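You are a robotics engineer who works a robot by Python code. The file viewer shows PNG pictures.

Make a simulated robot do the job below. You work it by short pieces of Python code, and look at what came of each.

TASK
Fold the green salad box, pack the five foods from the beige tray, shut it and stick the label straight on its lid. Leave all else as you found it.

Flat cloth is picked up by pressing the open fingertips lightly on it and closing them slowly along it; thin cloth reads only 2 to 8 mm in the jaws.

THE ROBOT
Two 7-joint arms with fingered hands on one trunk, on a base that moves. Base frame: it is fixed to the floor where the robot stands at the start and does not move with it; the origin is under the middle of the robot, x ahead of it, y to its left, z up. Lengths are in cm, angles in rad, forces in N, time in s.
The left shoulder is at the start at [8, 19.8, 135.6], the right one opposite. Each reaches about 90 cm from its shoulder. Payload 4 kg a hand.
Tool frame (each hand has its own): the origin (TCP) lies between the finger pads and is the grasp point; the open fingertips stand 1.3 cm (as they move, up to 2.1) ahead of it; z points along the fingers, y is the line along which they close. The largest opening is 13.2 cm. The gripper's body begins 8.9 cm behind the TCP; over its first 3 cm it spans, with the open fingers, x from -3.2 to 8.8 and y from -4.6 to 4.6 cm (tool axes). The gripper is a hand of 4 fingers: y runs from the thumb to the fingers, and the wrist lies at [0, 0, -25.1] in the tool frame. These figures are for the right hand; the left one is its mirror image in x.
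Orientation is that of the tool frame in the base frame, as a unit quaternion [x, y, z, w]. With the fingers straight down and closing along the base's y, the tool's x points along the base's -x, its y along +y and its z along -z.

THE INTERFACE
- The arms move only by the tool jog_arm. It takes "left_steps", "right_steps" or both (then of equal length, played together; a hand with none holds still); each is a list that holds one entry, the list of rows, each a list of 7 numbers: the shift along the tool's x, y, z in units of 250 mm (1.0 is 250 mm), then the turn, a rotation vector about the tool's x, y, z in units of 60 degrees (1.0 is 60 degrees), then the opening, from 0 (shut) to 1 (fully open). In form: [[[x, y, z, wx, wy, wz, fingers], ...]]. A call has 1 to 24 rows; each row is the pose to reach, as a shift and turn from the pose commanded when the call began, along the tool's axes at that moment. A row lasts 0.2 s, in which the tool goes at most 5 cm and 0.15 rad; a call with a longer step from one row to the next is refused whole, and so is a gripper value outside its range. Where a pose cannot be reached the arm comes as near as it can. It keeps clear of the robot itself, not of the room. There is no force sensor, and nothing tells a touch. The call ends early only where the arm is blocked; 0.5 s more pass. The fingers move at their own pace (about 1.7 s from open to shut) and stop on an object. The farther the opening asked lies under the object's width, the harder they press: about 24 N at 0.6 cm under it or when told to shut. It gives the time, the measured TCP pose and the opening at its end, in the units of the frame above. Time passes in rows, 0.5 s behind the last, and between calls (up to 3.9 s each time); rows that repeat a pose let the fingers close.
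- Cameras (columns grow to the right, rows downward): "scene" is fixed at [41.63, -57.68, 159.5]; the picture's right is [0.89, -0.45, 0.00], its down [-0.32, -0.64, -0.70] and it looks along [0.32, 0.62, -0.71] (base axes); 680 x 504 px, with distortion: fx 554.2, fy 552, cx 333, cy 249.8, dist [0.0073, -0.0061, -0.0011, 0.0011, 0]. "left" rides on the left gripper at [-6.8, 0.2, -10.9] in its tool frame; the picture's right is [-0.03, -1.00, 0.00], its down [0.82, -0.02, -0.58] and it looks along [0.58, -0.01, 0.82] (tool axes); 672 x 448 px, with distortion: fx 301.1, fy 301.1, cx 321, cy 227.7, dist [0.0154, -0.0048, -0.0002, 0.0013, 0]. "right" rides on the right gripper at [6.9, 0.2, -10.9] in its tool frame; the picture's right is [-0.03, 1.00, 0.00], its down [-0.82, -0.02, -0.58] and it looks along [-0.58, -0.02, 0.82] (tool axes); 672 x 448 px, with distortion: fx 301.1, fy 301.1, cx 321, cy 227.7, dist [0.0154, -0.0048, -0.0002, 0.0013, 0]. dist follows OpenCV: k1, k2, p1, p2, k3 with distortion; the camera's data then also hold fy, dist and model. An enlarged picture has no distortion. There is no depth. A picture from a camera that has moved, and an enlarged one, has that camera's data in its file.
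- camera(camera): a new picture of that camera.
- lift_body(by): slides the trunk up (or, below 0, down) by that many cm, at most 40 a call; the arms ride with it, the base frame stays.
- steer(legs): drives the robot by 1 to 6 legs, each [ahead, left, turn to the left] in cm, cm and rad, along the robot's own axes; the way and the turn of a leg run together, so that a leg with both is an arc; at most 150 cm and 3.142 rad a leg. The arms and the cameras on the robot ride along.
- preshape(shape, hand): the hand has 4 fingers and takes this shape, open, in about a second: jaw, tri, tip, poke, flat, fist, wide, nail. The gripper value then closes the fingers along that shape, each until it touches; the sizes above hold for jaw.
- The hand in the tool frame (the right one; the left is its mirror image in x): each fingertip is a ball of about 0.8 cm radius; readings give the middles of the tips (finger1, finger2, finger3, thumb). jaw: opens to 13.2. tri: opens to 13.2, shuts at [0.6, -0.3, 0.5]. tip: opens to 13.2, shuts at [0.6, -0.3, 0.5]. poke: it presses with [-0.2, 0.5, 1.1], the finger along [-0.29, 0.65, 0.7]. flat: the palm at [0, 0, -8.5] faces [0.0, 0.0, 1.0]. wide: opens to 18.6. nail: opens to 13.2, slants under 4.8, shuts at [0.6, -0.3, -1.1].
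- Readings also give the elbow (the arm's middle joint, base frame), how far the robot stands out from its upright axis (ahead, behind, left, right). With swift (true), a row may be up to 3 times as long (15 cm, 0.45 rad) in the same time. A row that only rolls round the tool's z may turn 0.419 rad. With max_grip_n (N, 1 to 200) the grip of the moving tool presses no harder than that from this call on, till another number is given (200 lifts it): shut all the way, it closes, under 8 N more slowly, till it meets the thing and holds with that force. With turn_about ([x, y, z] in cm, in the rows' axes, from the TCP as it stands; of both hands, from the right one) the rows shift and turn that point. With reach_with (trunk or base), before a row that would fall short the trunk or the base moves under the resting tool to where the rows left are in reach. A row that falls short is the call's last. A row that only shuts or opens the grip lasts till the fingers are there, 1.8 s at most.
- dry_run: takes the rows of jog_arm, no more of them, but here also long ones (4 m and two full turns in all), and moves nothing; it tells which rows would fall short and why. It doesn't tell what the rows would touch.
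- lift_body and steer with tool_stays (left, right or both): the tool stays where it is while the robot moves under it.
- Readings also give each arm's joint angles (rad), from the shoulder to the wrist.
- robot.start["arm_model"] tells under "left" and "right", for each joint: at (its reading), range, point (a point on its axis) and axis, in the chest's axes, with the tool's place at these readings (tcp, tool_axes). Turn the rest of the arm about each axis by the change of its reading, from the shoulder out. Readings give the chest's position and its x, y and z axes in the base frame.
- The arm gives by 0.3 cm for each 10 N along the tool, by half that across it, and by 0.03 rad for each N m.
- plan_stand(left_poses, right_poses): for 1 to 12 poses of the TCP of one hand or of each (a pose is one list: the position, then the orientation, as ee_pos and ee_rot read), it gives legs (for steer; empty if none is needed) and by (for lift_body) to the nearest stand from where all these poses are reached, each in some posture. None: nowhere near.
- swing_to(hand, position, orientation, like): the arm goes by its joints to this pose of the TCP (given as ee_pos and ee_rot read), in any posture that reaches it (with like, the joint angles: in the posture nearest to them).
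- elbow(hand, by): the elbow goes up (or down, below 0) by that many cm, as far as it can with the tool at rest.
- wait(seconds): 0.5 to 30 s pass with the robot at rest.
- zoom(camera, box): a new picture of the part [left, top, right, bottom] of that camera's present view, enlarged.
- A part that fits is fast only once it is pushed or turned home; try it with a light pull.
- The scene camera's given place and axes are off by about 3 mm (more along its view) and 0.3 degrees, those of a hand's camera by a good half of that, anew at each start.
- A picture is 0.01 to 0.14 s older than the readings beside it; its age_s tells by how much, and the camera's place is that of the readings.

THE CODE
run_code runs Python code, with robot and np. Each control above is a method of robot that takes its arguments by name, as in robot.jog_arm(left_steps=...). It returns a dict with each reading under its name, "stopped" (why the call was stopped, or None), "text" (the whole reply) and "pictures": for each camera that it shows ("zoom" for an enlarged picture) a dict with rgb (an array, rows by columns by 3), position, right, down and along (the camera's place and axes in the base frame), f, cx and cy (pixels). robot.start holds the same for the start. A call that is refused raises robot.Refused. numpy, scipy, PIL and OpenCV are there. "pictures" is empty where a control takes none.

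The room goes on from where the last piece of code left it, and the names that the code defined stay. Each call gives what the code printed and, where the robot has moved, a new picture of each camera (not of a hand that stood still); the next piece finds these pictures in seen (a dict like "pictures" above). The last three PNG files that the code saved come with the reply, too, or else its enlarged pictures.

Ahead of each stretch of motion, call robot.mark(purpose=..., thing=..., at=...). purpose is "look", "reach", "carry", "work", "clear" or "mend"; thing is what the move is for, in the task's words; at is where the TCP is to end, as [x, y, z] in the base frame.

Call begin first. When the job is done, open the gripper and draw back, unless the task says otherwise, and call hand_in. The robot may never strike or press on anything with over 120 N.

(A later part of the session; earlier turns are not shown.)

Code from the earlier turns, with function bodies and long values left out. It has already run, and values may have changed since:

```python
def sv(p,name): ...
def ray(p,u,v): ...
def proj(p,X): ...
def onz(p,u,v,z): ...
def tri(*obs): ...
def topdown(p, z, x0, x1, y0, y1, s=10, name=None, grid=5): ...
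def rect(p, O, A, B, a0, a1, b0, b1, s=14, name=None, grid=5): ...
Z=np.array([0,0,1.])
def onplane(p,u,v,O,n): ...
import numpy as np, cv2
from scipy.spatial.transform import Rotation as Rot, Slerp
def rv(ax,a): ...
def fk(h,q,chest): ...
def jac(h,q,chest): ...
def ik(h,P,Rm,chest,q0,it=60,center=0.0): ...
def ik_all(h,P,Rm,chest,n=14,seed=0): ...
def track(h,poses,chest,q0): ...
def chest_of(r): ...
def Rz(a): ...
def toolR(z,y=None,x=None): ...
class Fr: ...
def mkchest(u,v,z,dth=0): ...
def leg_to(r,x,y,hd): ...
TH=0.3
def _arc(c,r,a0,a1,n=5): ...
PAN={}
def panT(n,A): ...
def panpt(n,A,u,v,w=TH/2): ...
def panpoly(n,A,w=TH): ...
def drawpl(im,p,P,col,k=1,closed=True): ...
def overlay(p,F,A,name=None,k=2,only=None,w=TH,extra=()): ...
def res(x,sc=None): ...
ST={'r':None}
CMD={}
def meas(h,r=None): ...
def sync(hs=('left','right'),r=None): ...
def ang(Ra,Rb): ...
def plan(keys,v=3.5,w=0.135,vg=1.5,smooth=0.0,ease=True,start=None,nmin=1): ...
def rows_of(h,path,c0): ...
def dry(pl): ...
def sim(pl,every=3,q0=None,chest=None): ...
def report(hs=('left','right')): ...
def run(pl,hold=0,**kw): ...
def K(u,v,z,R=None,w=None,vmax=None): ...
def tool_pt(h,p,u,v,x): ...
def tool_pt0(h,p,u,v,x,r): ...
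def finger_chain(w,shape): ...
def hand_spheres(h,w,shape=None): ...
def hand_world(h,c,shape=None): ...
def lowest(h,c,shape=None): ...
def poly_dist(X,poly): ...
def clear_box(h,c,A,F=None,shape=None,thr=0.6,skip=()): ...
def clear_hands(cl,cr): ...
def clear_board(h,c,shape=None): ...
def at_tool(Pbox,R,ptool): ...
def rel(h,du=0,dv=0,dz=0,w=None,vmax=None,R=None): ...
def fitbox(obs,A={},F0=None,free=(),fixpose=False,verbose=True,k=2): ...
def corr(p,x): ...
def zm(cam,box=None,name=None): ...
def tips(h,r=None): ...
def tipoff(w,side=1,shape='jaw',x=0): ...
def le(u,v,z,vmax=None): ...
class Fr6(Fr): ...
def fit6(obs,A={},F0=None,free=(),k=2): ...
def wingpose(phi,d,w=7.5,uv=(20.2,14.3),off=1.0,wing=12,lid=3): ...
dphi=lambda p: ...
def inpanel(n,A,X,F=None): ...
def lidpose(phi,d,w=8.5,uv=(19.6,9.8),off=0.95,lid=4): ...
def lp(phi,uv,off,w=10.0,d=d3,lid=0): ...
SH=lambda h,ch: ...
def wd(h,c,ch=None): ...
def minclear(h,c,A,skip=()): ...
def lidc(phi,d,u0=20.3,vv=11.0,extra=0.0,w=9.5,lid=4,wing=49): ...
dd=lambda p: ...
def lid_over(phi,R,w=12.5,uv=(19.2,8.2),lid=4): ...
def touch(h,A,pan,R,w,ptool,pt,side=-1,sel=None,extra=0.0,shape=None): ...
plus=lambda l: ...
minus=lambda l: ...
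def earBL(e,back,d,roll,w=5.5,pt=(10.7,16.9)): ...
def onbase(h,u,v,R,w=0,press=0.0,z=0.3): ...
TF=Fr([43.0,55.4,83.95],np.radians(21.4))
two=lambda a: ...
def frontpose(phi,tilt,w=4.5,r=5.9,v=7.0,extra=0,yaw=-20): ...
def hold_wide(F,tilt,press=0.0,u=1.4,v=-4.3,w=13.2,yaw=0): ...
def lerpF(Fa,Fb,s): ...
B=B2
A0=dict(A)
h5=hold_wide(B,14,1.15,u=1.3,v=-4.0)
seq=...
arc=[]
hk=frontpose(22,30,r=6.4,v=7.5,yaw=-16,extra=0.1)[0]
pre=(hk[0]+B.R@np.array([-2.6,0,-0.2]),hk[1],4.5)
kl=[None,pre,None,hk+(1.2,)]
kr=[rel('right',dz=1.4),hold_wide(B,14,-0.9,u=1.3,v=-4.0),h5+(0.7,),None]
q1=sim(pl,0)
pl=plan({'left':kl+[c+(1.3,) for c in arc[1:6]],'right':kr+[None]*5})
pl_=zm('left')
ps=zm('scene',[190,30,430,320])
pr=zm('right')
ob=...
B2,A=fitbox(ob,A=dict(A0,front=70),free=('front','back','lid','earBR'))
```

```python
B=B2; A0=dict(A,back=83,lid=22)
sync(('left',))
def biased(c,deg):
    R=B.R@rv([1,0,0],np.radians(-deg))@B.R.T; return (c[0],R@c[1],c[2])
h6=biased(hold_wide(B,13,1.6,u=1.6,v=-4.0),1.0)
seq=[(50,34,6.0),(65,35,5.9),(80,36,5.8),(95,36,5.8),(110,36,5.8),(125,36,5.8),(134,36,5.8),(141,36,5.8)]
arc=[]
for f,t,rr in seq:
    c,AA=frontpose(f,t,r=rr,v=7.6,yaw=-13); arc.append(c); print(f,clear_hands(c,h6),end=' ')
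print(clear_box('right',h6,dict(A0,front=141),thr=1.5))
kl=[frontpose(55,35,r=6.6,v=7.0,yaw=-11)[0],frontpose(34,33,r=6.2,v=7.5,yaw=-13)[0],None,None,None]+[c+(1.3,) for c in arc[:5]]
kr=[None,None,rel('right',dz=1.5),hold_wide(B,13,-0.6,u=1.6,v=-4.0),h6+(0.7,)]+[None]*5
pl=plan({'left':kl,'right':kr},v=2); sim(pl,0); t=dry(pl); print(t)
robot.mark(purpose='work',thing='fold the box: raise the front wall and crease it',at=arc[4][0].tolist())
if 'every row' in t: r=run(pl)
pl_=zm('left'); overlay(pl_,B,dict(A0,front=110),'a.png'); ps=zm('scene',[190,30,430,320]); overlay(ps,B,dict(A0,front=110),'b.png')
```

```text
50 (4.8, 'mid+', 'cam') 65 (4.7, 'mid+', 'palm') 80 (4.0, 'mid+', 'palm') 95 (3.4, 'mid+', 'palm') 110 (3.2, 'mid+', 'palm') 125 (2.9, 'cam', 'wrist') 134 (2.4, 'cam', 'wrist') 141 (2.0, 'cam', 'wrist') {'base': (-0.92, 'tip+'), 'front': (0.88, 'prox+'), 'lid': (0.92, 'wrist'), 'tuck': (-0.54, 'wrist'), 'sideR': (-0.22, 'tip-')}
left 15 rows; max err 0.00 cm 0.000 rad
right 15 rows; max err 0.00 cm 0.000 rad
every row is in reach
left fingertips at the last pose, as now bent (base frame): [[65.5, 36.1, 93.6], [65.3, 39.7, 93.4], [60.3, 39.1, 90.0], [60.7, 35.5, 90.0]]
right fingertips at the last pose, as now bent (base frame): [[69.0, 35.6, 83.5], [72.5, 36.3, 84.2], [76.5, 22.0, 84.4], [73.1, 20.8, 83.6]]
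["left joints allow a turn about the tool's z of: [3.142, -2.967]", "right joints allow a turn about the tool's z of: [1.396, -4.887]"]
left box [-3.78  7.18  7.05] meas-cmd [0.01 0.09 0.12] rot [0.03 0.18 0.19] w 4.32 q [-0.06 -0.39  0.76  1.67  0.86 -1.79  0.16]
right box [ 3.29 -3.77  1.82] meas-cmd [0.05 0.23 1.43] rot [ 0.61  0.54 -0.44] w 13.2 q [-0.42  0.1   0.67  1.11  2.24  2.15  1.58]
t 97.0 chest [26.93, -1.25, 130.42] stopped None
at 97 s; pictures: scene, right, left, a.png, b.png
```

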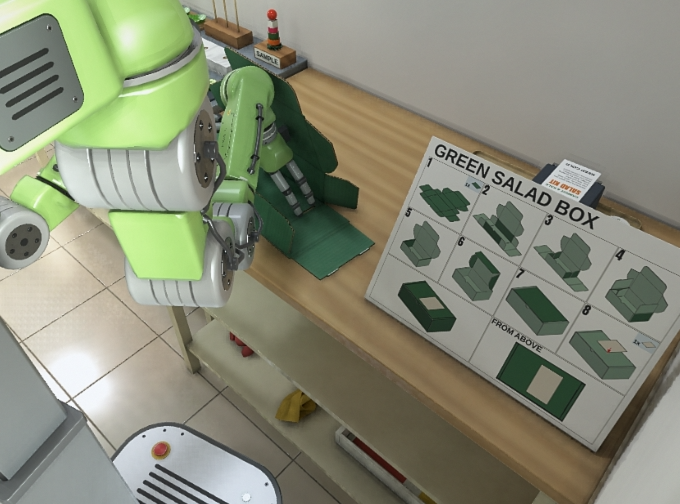

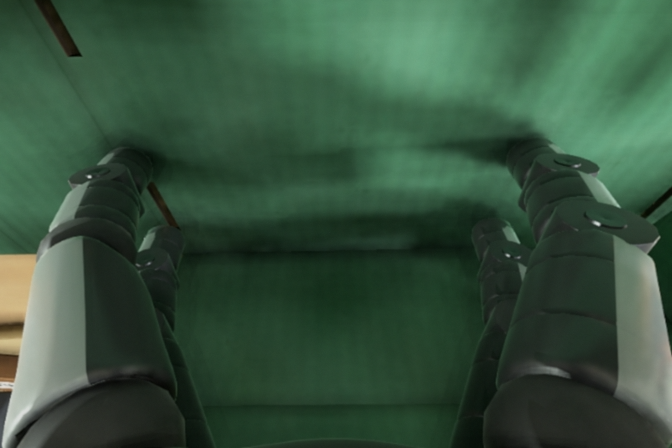

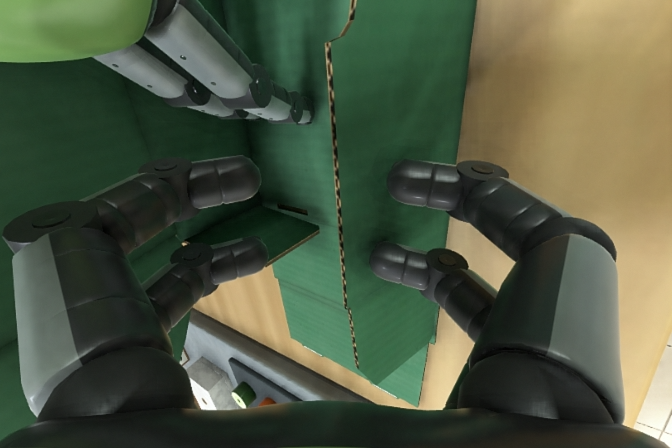

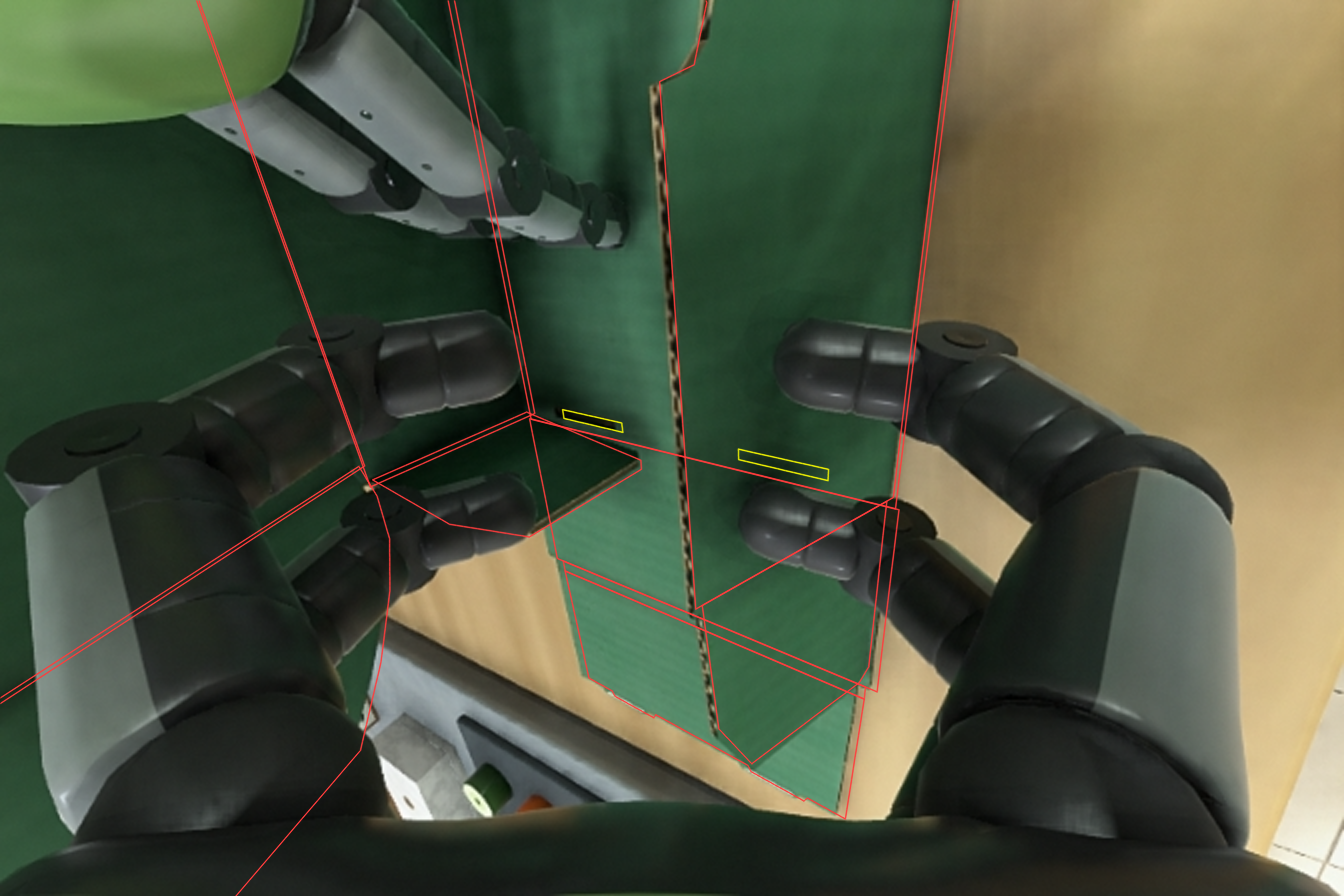

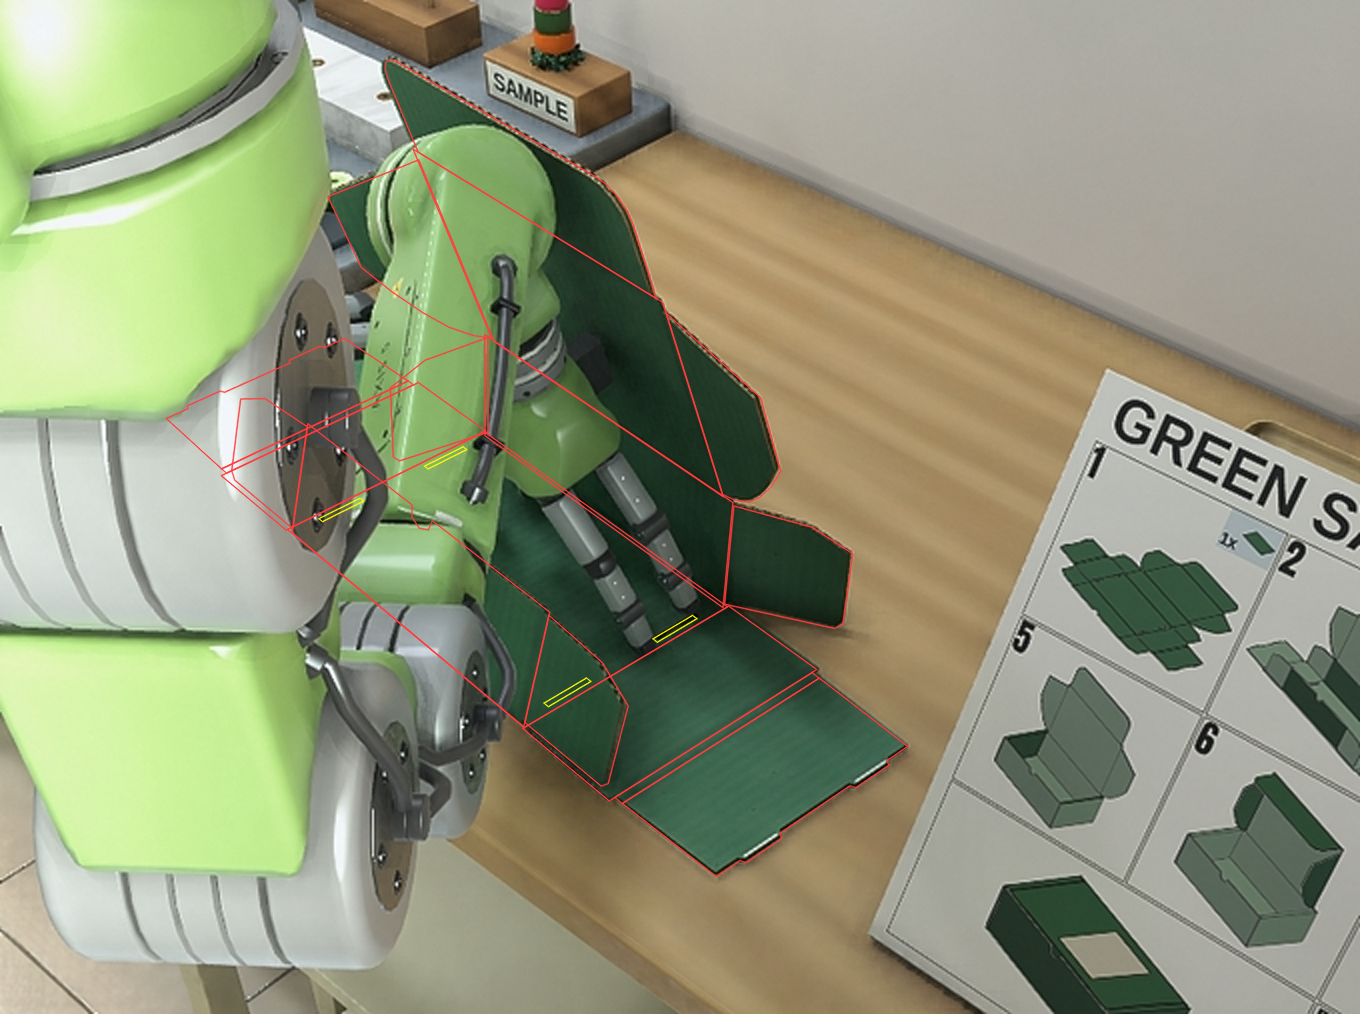

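```python
ret=[frontpose(f,t,r=5.8,v=7.6,yaw=-13)[0] for f,t in ((122,36),(100,35),(80,32),(62,28))]
robot.mark(purpose='work',thing='fold the box: crease the front wall',at=ret[-1][0].tolist())
pl=plan({'left':[c+(1.0,) for c in arc[5:]]+[arc[-1]+(0.5,)]},v=2,ease=False); r=run(pl,hold=1)
pl_=zm('left'); overlay(pl_,B,dict(A0,front=141),'a.png')
pl=plan({'left':ret,'right':[None,None,None,rel('right',dz=0.7)]},v=2); r=run(pl)
pl_=zm('left'); overlay(pl_,B,dict(A0,front=73),'b.png'); ps=zm('scene',[190,30,430,320]); overlay(ps,B,dict(A0,front=73),'c.png')
```

```text
["left joints allow a turn about the tool's z of: [3.142, -2.967]"]
left box [-0.83  7.09  5.73] meas-cmd [-0.01  0.    0.1 ] rot [0.26 0.02 0.19] w 4.38 q [-0.09 -0.28  0.72  1.57  0.81 -1.73  0.14]
right box [ 3.29 -3.81  1.78] meas-cmd [0.05 0.19 1.39] rot [ 1.14  0.12 -0.49] w 13.14 q [-0.42  0.09  0.67  1.12  2.24  2.14  1.58]
t 98.5 chest [26.91, -1.3, 130.42] stopped None
["left joints allow a turn about the tool's z of: [3.316, -2.967]", "right joints allow a turn about the tool's z of: [1.396, -4.887]"]
left box [-8.09  7.09  5.15] meas-cmd [ 0.16  0.01 -0.02] rot [-0.04 -0.33 -0.16] w 4.4 q [-0.06 -0.47  0.82  1.68  0.87 -1.94  0.23]
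right box [ 3.24 -3.95  1.92] meas-cmd [-0.    0.05  0.83] rot [1.59 0.41 0.01] w 13.07 q [-0.42  0.08  0.68  1.14  2.25  2.15  1.57]
t 100.9 chest [27.05, -1.24, 130.54] stopped None
at 101 s; pictures: scene, left, a.png, b.png, c.png
```

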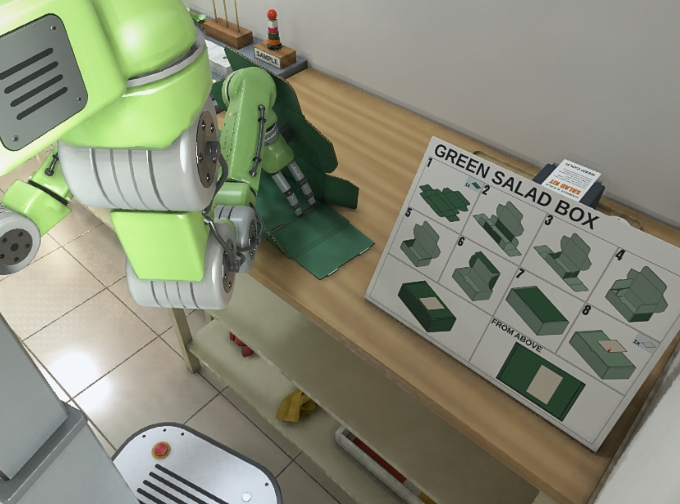

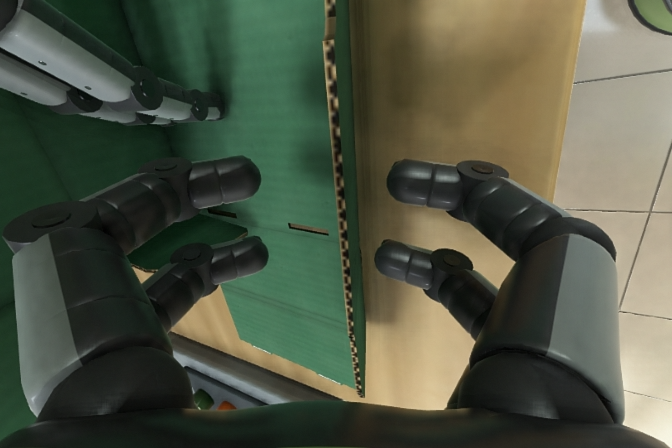

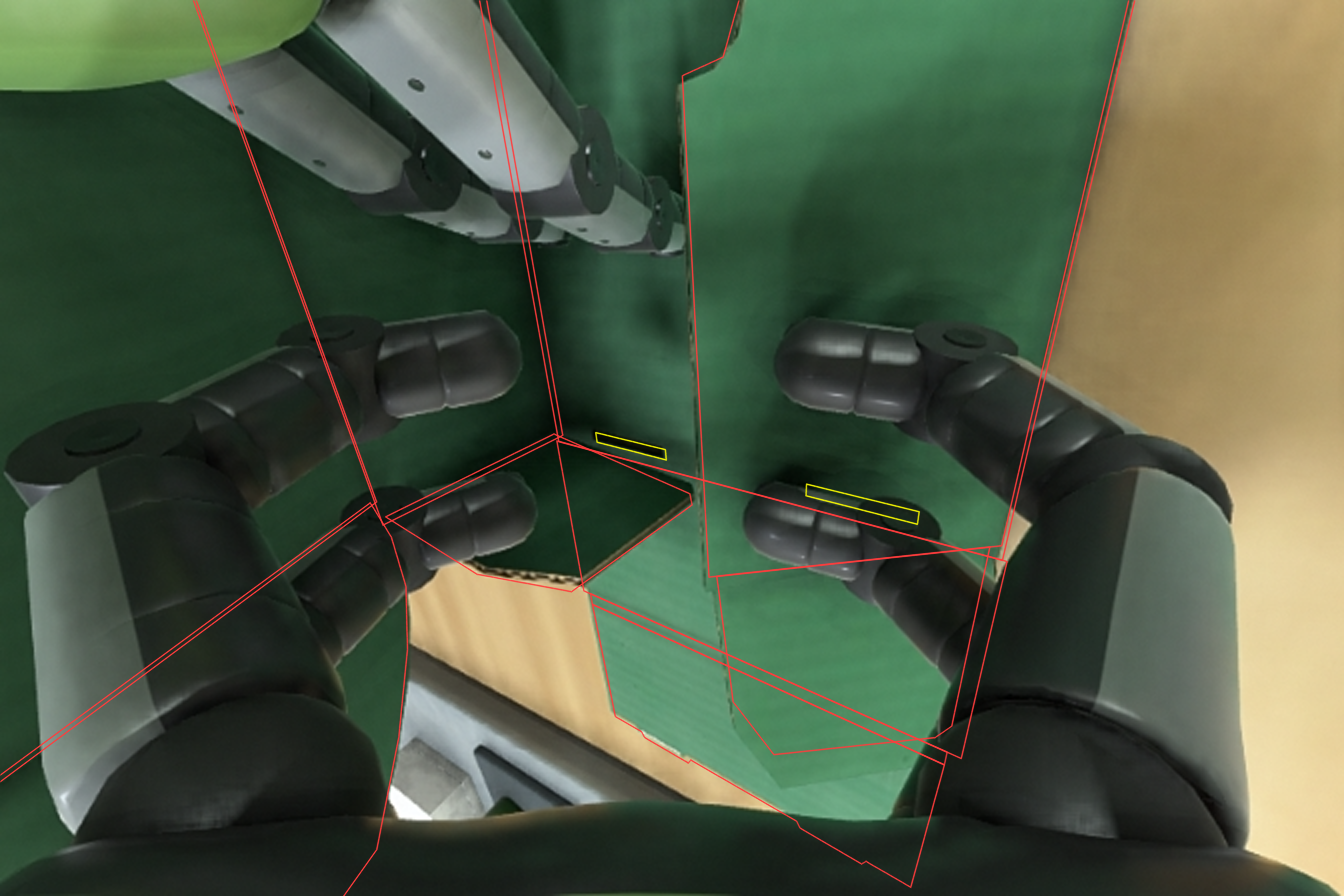

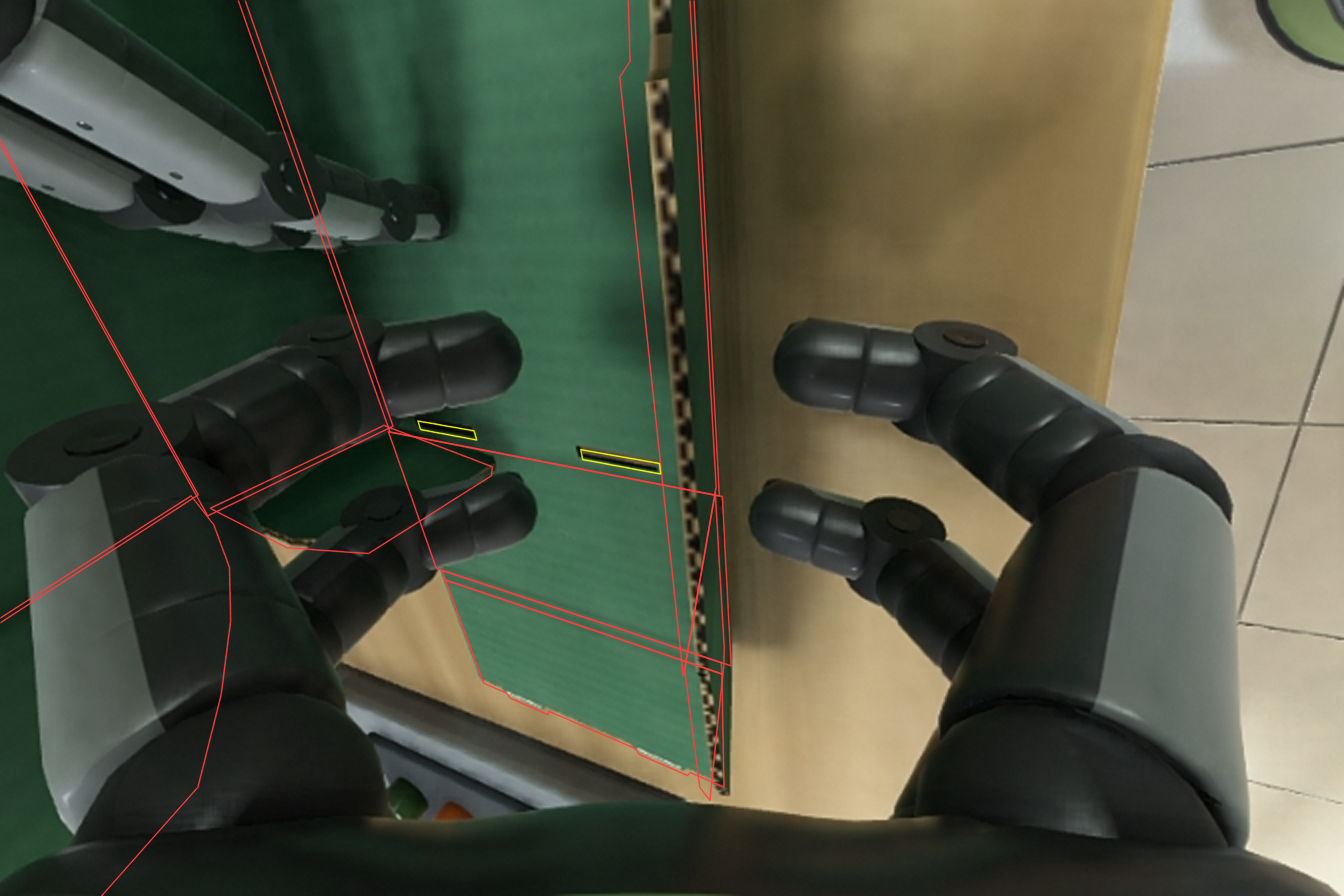

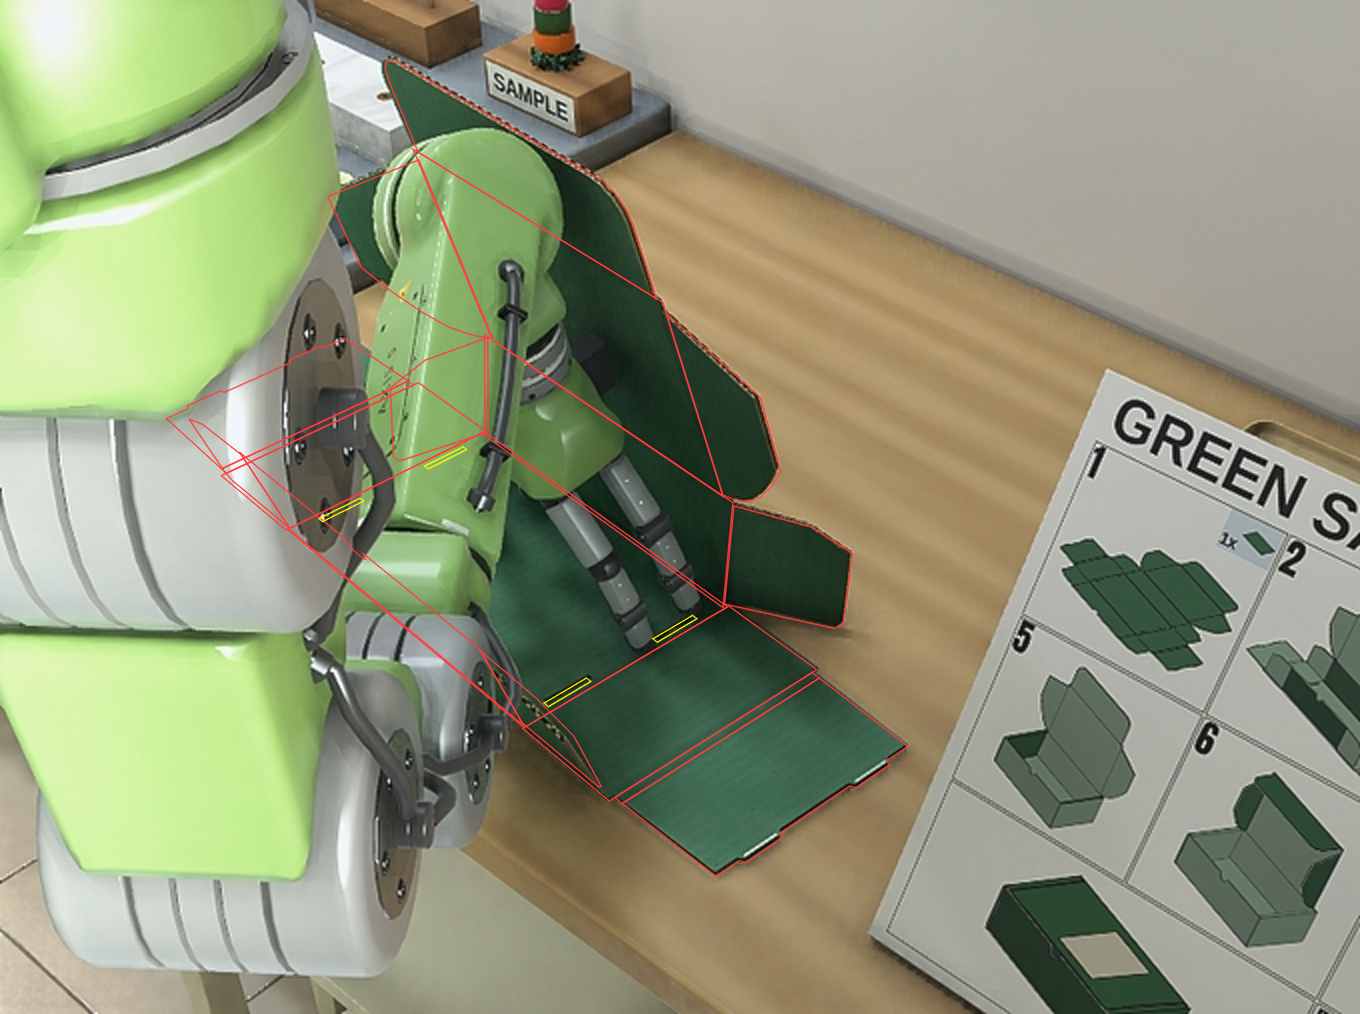

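```python
import inspect
print(A0)
ps=zm('scene'); pL=zm('left'); pR=zm('right')
overlay(ps,B,A0,'s.png'); overlay(pL,B,A0,'l.png'); overlay(pR,B,A0,'r.png')
report()
```

```text
{'back': 83, 'lid': 22, 'wingL': 38, 'earBR': np.float64(-33.1660362158617), 'earBL': 87, 'front': np.float64(67.79115689251032)}
left box [-8.09  7.09  5.15] meas-cmd [ 0.16  0.01 -0.02] rot [-0.04 -0.33 -0.16] w 4.4 q [-0.06 -0.47  0.82  1.68  0.87 -1.94  0.23]
right box [ 3.24 -3.95  1.92] meas-cmd [-0.    0.05  0.83] rot [1.59 0.41 0.01] w 13.07 q [-0.42  0.08  0.68  1.14  2.25  2.15  1.57]
t 100.9 chest [27.05, -1.24, 130.54] stopped None
at 101 s; pictures: s.png, l.png, r.png
```

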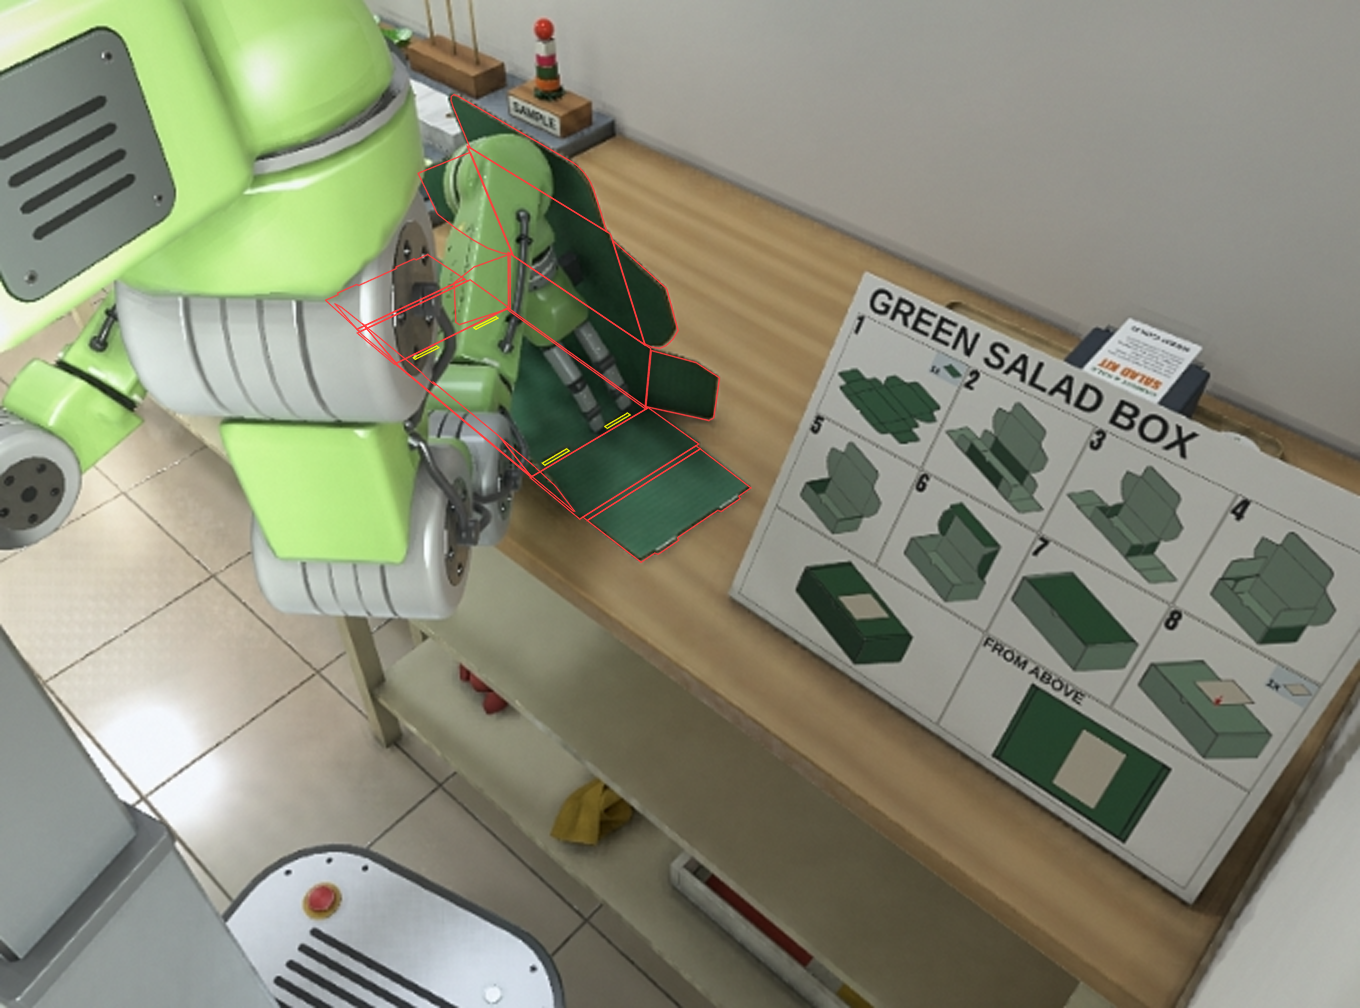

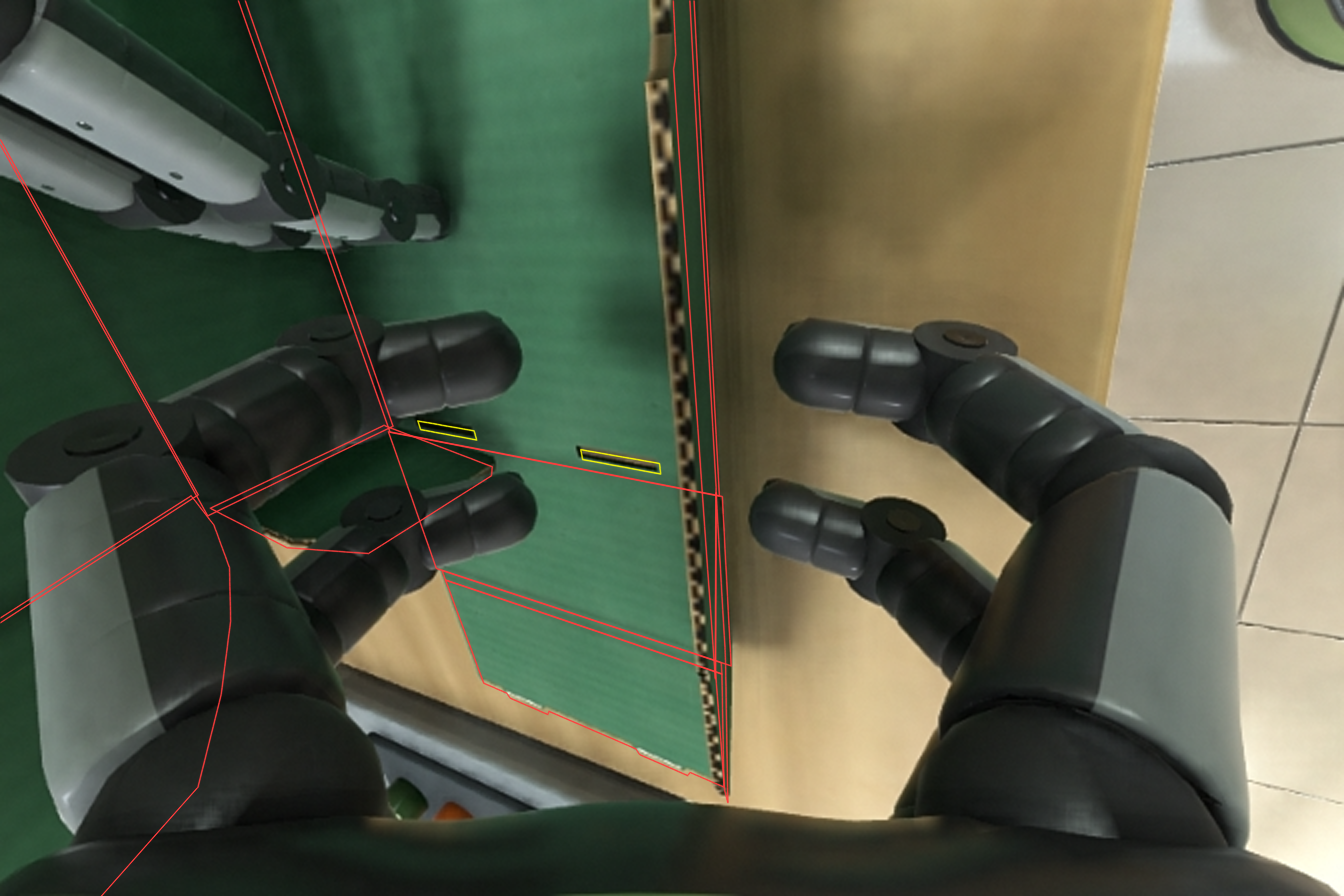

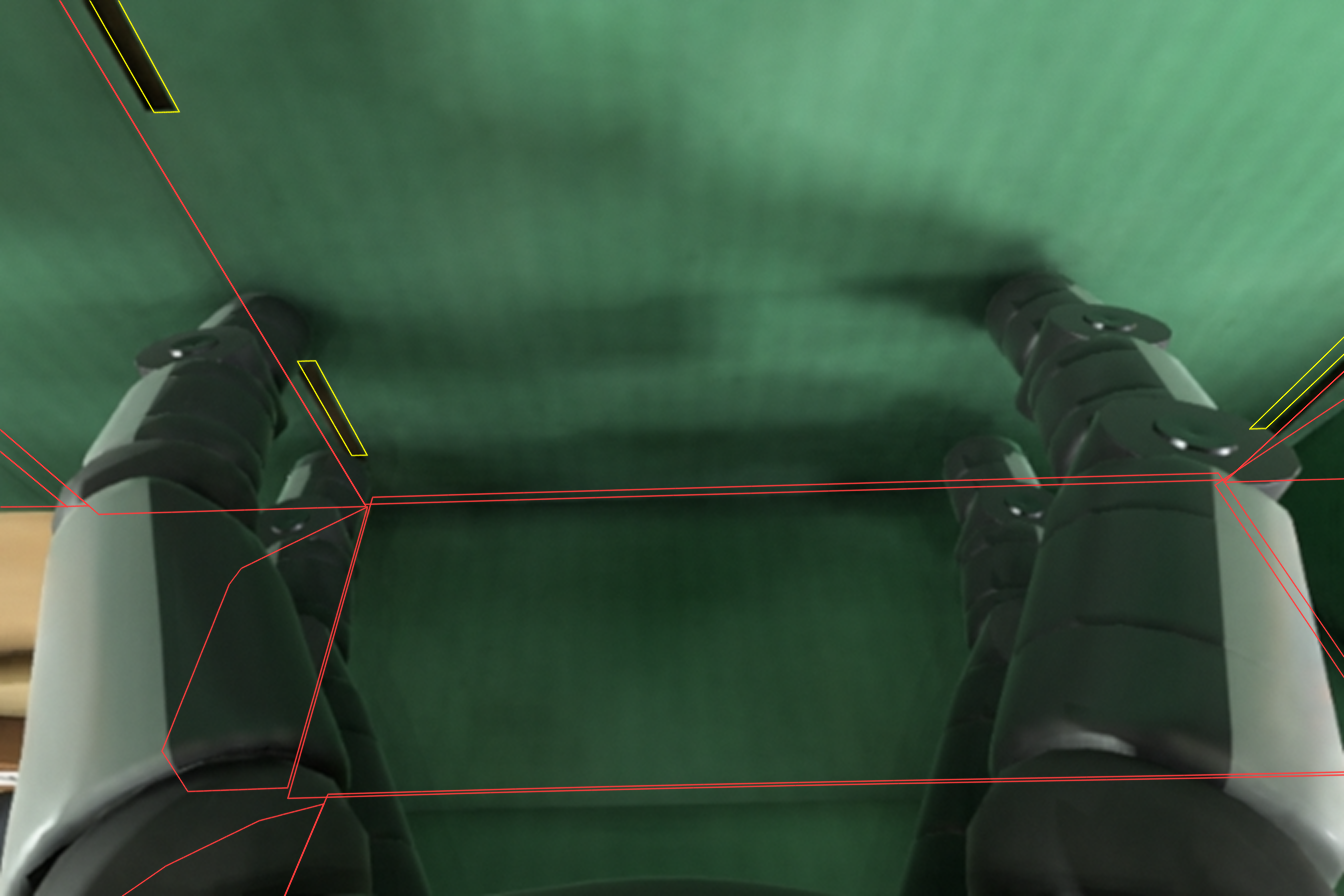

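```python
for h in ('left','right'):
    print(h,[ (j['range']) for j in robot.start['arm_model'][h]['joints']] if 'joints' in robot.start['arm_model'][h] else robot.start['arm_model'][h])
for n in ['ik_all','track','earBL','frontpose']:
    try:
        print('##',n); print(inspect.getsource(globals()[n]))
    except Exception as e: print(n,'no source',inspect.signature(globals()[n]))
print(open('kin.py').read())
print(TF.inv(B.o), np.degrees(B.th-TF.th))
```

```text
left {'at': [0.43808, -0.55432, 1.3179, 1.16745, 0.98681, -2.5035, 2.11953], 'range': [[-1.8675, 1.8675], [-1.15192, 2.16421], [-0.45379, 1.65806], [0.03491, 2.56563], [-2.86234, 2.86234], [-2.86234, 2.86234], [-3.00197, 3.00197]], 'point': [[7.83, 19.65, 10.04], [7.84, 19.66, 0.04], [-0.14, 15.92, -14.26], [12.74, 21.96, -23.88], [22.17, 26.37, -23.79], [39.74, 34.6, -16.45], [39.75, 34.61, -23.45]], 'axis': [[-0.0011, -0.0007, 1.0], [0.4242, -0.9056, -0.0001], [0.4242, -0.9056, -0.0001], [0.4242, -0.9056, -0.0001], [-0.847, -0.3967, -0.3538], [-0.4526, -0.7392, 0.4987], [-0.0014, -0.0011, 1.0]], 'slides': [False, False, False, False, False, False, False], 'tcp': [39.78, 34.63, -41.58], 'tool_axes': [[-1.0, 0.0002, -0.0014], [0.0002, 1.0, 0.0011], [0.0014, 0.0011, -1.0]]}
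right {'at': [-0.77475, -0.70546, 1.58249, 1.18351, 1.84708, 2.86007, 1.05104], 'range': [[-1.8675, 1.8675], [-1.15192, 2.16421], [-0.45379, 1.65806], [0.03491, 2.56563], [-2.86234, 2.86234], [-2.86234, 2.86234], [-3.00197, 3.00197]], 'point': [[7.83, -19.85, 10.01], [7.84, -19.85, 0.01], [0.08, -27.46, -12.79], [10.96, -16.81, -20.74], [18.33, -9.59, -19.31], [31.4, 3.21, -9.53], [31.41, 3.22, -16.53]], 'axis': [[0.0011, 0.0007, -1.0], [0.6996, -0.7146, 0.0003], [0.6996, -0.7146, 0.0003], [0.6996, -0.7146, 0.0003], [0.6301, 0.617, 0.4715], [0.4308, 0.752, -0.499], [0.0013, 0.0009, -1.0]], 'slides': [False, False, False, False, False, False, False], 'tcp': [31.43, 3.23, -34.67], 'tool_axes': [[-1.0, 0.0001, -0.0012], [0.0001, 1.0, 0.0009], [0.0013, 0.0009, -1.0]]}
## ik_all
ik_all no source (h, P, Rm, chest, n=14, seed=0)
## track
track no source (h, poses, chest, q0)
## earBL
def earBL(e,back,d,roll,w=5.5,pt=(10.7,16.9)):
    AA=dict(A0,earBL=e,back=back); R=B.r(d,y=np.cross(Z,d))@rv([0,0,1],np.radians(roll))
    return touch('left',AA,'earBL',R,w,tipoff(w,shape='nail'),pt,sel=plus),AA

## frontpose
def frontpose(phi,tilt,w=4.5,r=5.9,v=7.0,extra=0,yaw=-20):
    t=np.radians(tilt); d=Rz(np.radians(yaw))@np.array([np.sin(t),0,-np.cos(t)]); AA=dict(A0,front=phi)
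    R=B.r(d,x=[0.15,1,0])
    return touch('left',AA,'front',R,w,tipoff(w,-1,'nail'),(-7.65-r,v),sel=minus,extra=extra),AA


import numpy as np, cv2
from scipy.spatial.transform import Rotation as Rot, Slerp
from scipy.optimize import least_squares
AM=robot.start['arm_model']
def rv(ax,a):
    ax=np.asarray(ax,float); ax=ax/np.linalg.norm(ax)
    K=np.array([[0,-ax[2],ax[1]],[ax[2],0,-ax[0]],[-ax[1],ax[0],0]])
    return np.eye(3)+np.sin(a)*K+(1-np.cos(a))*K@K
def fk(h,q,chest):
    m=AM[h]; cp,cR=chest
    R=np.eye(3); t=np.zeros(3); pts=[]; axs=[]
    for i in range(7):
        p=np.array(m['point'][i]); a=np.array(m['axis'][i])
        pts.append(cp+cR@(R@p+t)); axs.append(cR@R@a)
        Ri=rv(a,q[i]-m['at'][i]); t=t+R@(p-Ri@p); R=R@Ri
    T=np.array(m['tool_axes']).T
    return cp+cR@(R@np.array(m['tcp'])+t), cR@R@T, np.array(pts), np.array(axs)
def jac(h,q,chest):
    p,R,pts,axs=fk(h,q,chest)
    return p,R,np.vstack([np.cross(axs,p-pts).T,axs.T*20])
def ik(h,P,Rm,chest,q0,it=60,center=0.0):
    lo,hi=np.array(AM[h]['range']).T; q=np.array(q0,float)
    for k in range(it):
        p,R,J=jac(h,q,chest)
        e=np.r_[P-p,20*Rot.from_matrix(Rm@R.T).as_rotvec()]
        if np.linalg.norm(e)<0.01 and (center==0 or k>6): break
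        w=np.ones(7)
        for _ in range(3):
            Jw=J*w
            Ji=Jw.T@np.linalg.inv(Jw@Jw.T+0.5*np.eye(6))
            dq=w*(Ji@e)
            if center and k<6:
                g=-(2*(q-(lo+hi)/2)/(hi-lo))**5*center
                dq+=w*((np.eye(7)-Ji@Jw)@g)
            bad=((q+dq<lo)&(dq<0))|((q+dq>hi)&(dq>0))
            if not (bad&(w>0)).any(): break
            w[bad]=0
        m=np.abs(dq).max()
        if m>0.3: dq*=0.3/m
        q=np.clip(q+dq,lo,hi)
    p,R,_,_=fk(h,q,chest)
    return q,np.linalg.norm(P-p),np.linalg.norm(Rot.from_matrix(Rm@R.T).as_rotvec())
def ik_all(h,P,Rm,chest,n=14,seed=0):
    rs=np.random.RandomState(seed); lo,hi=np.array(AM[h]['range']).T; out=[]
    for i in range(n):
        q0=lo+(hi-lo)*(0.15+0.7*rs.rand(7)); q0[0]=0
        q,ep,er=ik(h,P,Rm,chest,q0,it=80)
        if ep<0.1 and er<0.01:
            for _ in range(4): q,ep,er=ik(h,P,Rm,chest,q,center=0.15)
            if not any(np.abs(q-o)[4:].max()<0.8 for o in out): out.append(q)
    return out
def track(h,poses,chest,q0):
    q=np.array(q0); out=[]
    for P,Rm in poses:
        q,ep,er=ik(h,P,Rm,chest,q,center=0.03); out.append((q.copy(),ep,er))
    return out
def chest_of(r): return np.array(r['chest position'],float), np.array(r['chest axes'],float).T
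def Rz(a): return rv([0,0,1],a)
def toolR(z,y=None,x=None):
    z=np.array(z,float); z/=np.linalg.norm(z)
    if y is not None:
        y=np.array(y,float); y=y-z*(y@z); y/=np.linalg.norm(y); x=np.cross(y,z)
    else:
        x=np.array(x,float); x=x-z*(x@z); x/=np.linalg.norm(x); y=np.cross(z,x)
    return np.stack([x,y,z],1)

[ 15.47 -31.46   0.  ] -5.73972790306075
at 101 s; pictures: none, as the robot has not moved
```

```python
A0['front']=71
B2=Fr(TF.p(12,-30.5,0),TF.th+np.radians(28))
def inF(F0,F1,c):
    Rr=F1.R@F0.R.T; return (F1.p(F0.inv(c[0])),Rr@c[1],c[2])
def hold2(F,tilt,press=0.0,u=4.0,v=-7.5,w=13.2,h='right'):
    t=np.radians(tilt); R=F.R@toolR([np.sin(t),0,-np.cos(t)],y=[0,1 if h=='right' else -1,0])
    c=(F.p(u,v,2),R,w); return (c[0]+Z*(0.3-press-lowest(h,c)[0]),R,w)
ch=chest_of(ST['r'])
def lidstate(h,c,F,s=19):
    for d in np.arange(0,40,0.5):
        A=dict(A0,back=83-d,lid=22-d*s/(s+7.45)*1.08)
        cb=clear_box(h,c,A,F,thr=0.0,skip=[n for n in PAN if n not in('lid','tuck','back')])
        if not cb: return A
for tilt in (5,0,-5,-10,-14):
    c=hold2(B2,tilt,0)
    q,ep,er=ik('right',c[0],c[1],ch,ST['r']['right_joint angles'],it=200,center=0.03)
    A=lidstate('right',c,B2); W=panpoly('wingL',A,TH)
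    print(tilt,q.round(2),round(ep,2),round(er,3),'wd',round(wd('right',c),1),'back',A['back'],'lid',round(A['lid'],1),'wing min u',W[:6,0].min().round(1))
for n in ['inL','inR','front','earFL','base']:
    print(n,TF.inv(B2.p(panpoly(n,A0)))[:,:2].round(1).tolist())
def Rside(F,out,fwd,s=1):
    # hand for the side flap: out = tilt of the wrist outward, fwd = tilt of wrist toward the robot; camera on robot side
    z=rv([1,0,0],-s*np.radians(out))@np.array([np.sin(np.radians(fwd)),0,-np.cos(np.radians(fwd))])
    y=rv([1,0,0],-s*np.radians(out))@np.array([0,-s,0.])
    return F.R@toolR(z,y=y)
for out,v,z in ((35,26,0),(25,14,12),(0,6,9),(0,11.8,2.5)):
    R=Rside(B2,out,8); print(out,B2.R.T@R[:,2],B2.R.T@R[:,0],[q.round(2) for q in ik_all('left',B2.p(-3.5,v,z),R,ch)],round(wd('left',(B2.p(-3.5,v,z),R)),1))
```

```text
5 [-0.35  0.17  0.71  0.94  2.37  2.18  0.92] 0.0 0.0 wd 52.5 back 76.0 lid 16.6 wing min u 5.0
0 [-0.34  0.26  0.69  0.83  2.34  2.24  0.88] 0.0 0.0 wd 54.6 back 73.0 lid 14.2 wing min u 6.0
-5 [-0.34  0.37  0.66  0.7   2.31  2.3   0.84] 0.0 0.0 wd 56.6 back 70.0 lid 11.9 wing min u 7.0
-10 [-0.33  0.49  0.61  0.57  2.3   2.33  0.82] 0.0 0.0 wd 58.7 back 67.0 lid 9.6 wing min u 8.0
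-14 [-0.33  0.6   0.53  0.47  2.29  2.35  0.8 ] 0.0 0.0 wd 60.4 back 64.5 lid 7.6 wing min u 8.9
inL [[-4.0, -16.0], [9.0, -9.1], [5.3, -2.7], [3.8, -3.5], [3.5, -3.3], [1.3, -4.5], [1.3, -4.8], [-3.3, -7.3], [-3.6, -7.1], [-5.8, -8.3], [-5.8, -8.6], [-7.3, -9.4]]
inR [[15.0, -51.9], [28.0, -45.0], [31.3, -51.6], [29.8, -52.4], [29.8, -52.7], [27.6, -53.9], [27.3, -53.7], [22.7, -56.2], [22.7, -56.5], [20.5, -57.7], [20.2, -57.5], [18.7, -58.3]]
front [[10.9, -44.5], [-0.2, -23.6], [-2.3, -24.7], [2.8, -34.3], [3.1, -34.4], [3.5, -35.0], [3.8, -35.8], [3.7, -36.0], [8.8, -45.6]]
earFL [[-0.3, -23.6], [-3.4, -17.6], [-3.8, -17.3], [-5.2, -18.1], [-4.4, -20.5], [-2.3, -24.7]]
base [[10.9, -44.7], [24.4, -37.6], [13.1, -16.3], [-0.4, -23.4]]
35 [ 0.14 -0.57 -0.81] [0.99 0.08 0.11] [array([ 0.69, -0.54,  1.09,  1.15,  1.45, -2.27, -1.04])] 43.1
25 [ 0.14 -0.42 -0.9 ] [0.99 0.06 0.13] [array([ 0.2 , -0.53,  1.09,  1.62,  2.54,  2.61,  0.79]), array([ 0.2 , -0.69,  1.34,  1.44,  1.39, -2.43, -0.39])] 32.9
0 [ 0.14 -0.   -0.99] [ 0.99 -0.    0.14] [array([-0.33, -0.52,  1.4 ,  1.12,  0.85, -2.42, -0.11])] 38.3
0 [ 0.14 -0.   -0.99] [ 0.99 -0.    0.14] [array([-0.19, -0.31,  0.71,  1.65,  2.11,  2.48,  0.99]), array([-0.19, -0.57,  1.16,  1.31,  0.74, -2.23, -0.38])] 38.6
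at 101 s; pictures: none, as the robot has not moved
```

```python
def wallR(F,tilt,h='left',yaw=0):
    t=np.radians(tilt); return F.R@Rz(np.radians(yaw))@toolR([np.sin(t),0,-np.cos(t)],x=[0,1,0])
Rp=wallR(B,19)
mid=panpt('front',A0,-7.65-5.6,7.3)
cp=(at_tool(mid,Rp,[0,0,-1.1]),Rp,0.0)
print(B.inv(cp[0]),clear_box('left',(cp[0],Rp,2.0),A0),clear_hands(cp,CMD['right']))
cr0=CMD['right']; cr1=(cr0[0]+Z*1.5,cr0[1],13.2)
pl1=plan({'left':[(cp[0],Rp,3.0),cp],'right':[None,None]},vg=1.5)
cr2=hold2(B,-9,-0.6)
N=6; kl=[];kr=[]
sl=Slerp([0,1],Rot.from_matrix([cr1[1],cr2[1]]))
for i in range(1,N+1):
    s=i/N; F=lerpF(B,B2,s)
    cr=(cr1[0]+(cr2[0]-cr1[0])*s,sl(s).as_matrix(),13.2); cr=(cr[0]+Z*(0.9-lowest('right',cr)[0]),cr[1],13.2)
    kl.append(inF(B,F,cp)); kr.append(inF(B,F,cr))
    print(i,clear_hands(kl[-1],kr[-1]),clear_box('right',kr[-1],A0,F,thr=0.5),clear_board('right',kr[-1]),TF.inv(F.p(panpoly('inR',A0)))[:,1].min().round(1),TF.inv(F.p(panpoly('inL',A0)))[:,1].max().round(1))
pl2=plan({'left':[None]+kl+[None],'right':[cr1]+kr+[hold2(B2,-9,0.8)+(1.0,)]},v=2.5,w=0.07,start={'left':cp,'right':cr0})
sim(pl2,every=4)
```

```text
[-9.12  7.3   4.4 ] {} (3.1, 'cam', 'cam')
1 (3.5, 'cam', 'cam') {'lid': (-0.44, 'wrist'), 'tuck': (-2.83, 'wrist')} (22.8, 'tip-') -59.3 -3.3
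2 (4.4, 'cam', 'cam') {'lid': (-1.81, 'wrist'), 'tuck': (-4.51, 'wrist')} (22.6, 'tip-') -59.5 -2.8
3 (5.2, 'cam', 'cam') {'lid': (-3.11, 'wrist'), 'tuck': (-6.18, 'wrist')} (22.6, 'tip-') -59.5 -2.5
4 (6.1, 'cam', 'cam') {'lid': (-4.01, 'wrist'), 'tuck': (-5.46, 'wrist'), 'wingR': (-0.12, 'wrist')} (22.7, 'tip-') -59.4 -2.3
5 (7.1, 'cam', 'cam') {'lid': (-4.7, 'wrist'), 'tuck': (-3.91, 'wrist'), 'wingR': (-0.69, 'palm')} (23.0, 'tip-') -58.9 -2.4
6 (8.1, 'cam', 'cam') {'lid': (-3.55, 'wrist'), 'tuck': (-2.52, 'wrist'), 'wingR': (-1.35, 'palm')} (23.4, 'tip-') -58.3 -2.7
left 14 rows; max err 0.00 cm 0.000 rad
   0 [-0.16 -0.45  0.9   1.58  0.79 -2.1   0.53] 0.00 elbow [-46.   1.  18.]
   4 [-0.26 -0.58  0.94  1.65  0.68 -2.08  0.8 ] 0.00 elbow [-49.   1.  18.]
   8 [-0.39 -0.67  0.98  1.69  0.58 -2.11  1.14] 0.00 elbow [-51.   1.  19.]
   12 [-0.5  -0.71  1.02  1.68  0.53 -2.15  1.41] 0.00 elbow [-51.   1.  19.]
   13 [-0.5  -0.71  1.02  1.68  0.53 -2.16  1.41] 0.00 elbow [-51.   1.  19.]
right 14 rows; max err 0.00 cm 0.000 rad
   0 [-0.43  0.09  0.69  1.11  2.21  2.16  1.56] 0.00 elbow [-24. -25.  20.]
   4 [-0.37  0.15  0.73  0.99  2.28  2.25  1.27] 0.00 elbow [-22. -24.  22.]
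   8 [-0.33  0.29  0.72  0.77  2.3   2.31  0.99] 0.00 elbow [-19. -23.  25.]
   12 [-0.33  0.46  0.63  0.58  2.32  2.3   0.84] 0.00 elbow [-16. -21.  27.]
   13 [-0.33  0.46  0.61  0.58  2.33  2.29  0.85] 0.00 elbow [-16. -21.  27.]
at 101 s; pictures: none, as the robot has not moved
```

```python
robot.mark(purpose='reach',thing='front wall of the green salad box',at=cp[0].tolist())
run({'left':pl1['left']},hold=1)
print(CMD['left'][2])
```

```text
["left joints allow a turn about the tool's z of: [3.665, -2.618]"]
left box [-8.83  7.47  4.36] meas-cmd [ 0.28  0.17 -0.04] rot [ 0.18 -0.66 -0.04] w 0.2 q [-0.15 -0.46  0.89  1.59  0.78 -2.09  0.52]
right box [ 3.21 -3.91  1.96] meas-cmd [-0.03  0.09  0.87] rot [ 1.39  0.55 -0.13] w 13.18 q [-0.42  0.08  0.68  1.13  2.24  2.15  1.57]
t 104.0 chest [27.05, -1.22, 130.54] stopped None
0.0
at 104 s; pictures: scene, left
```

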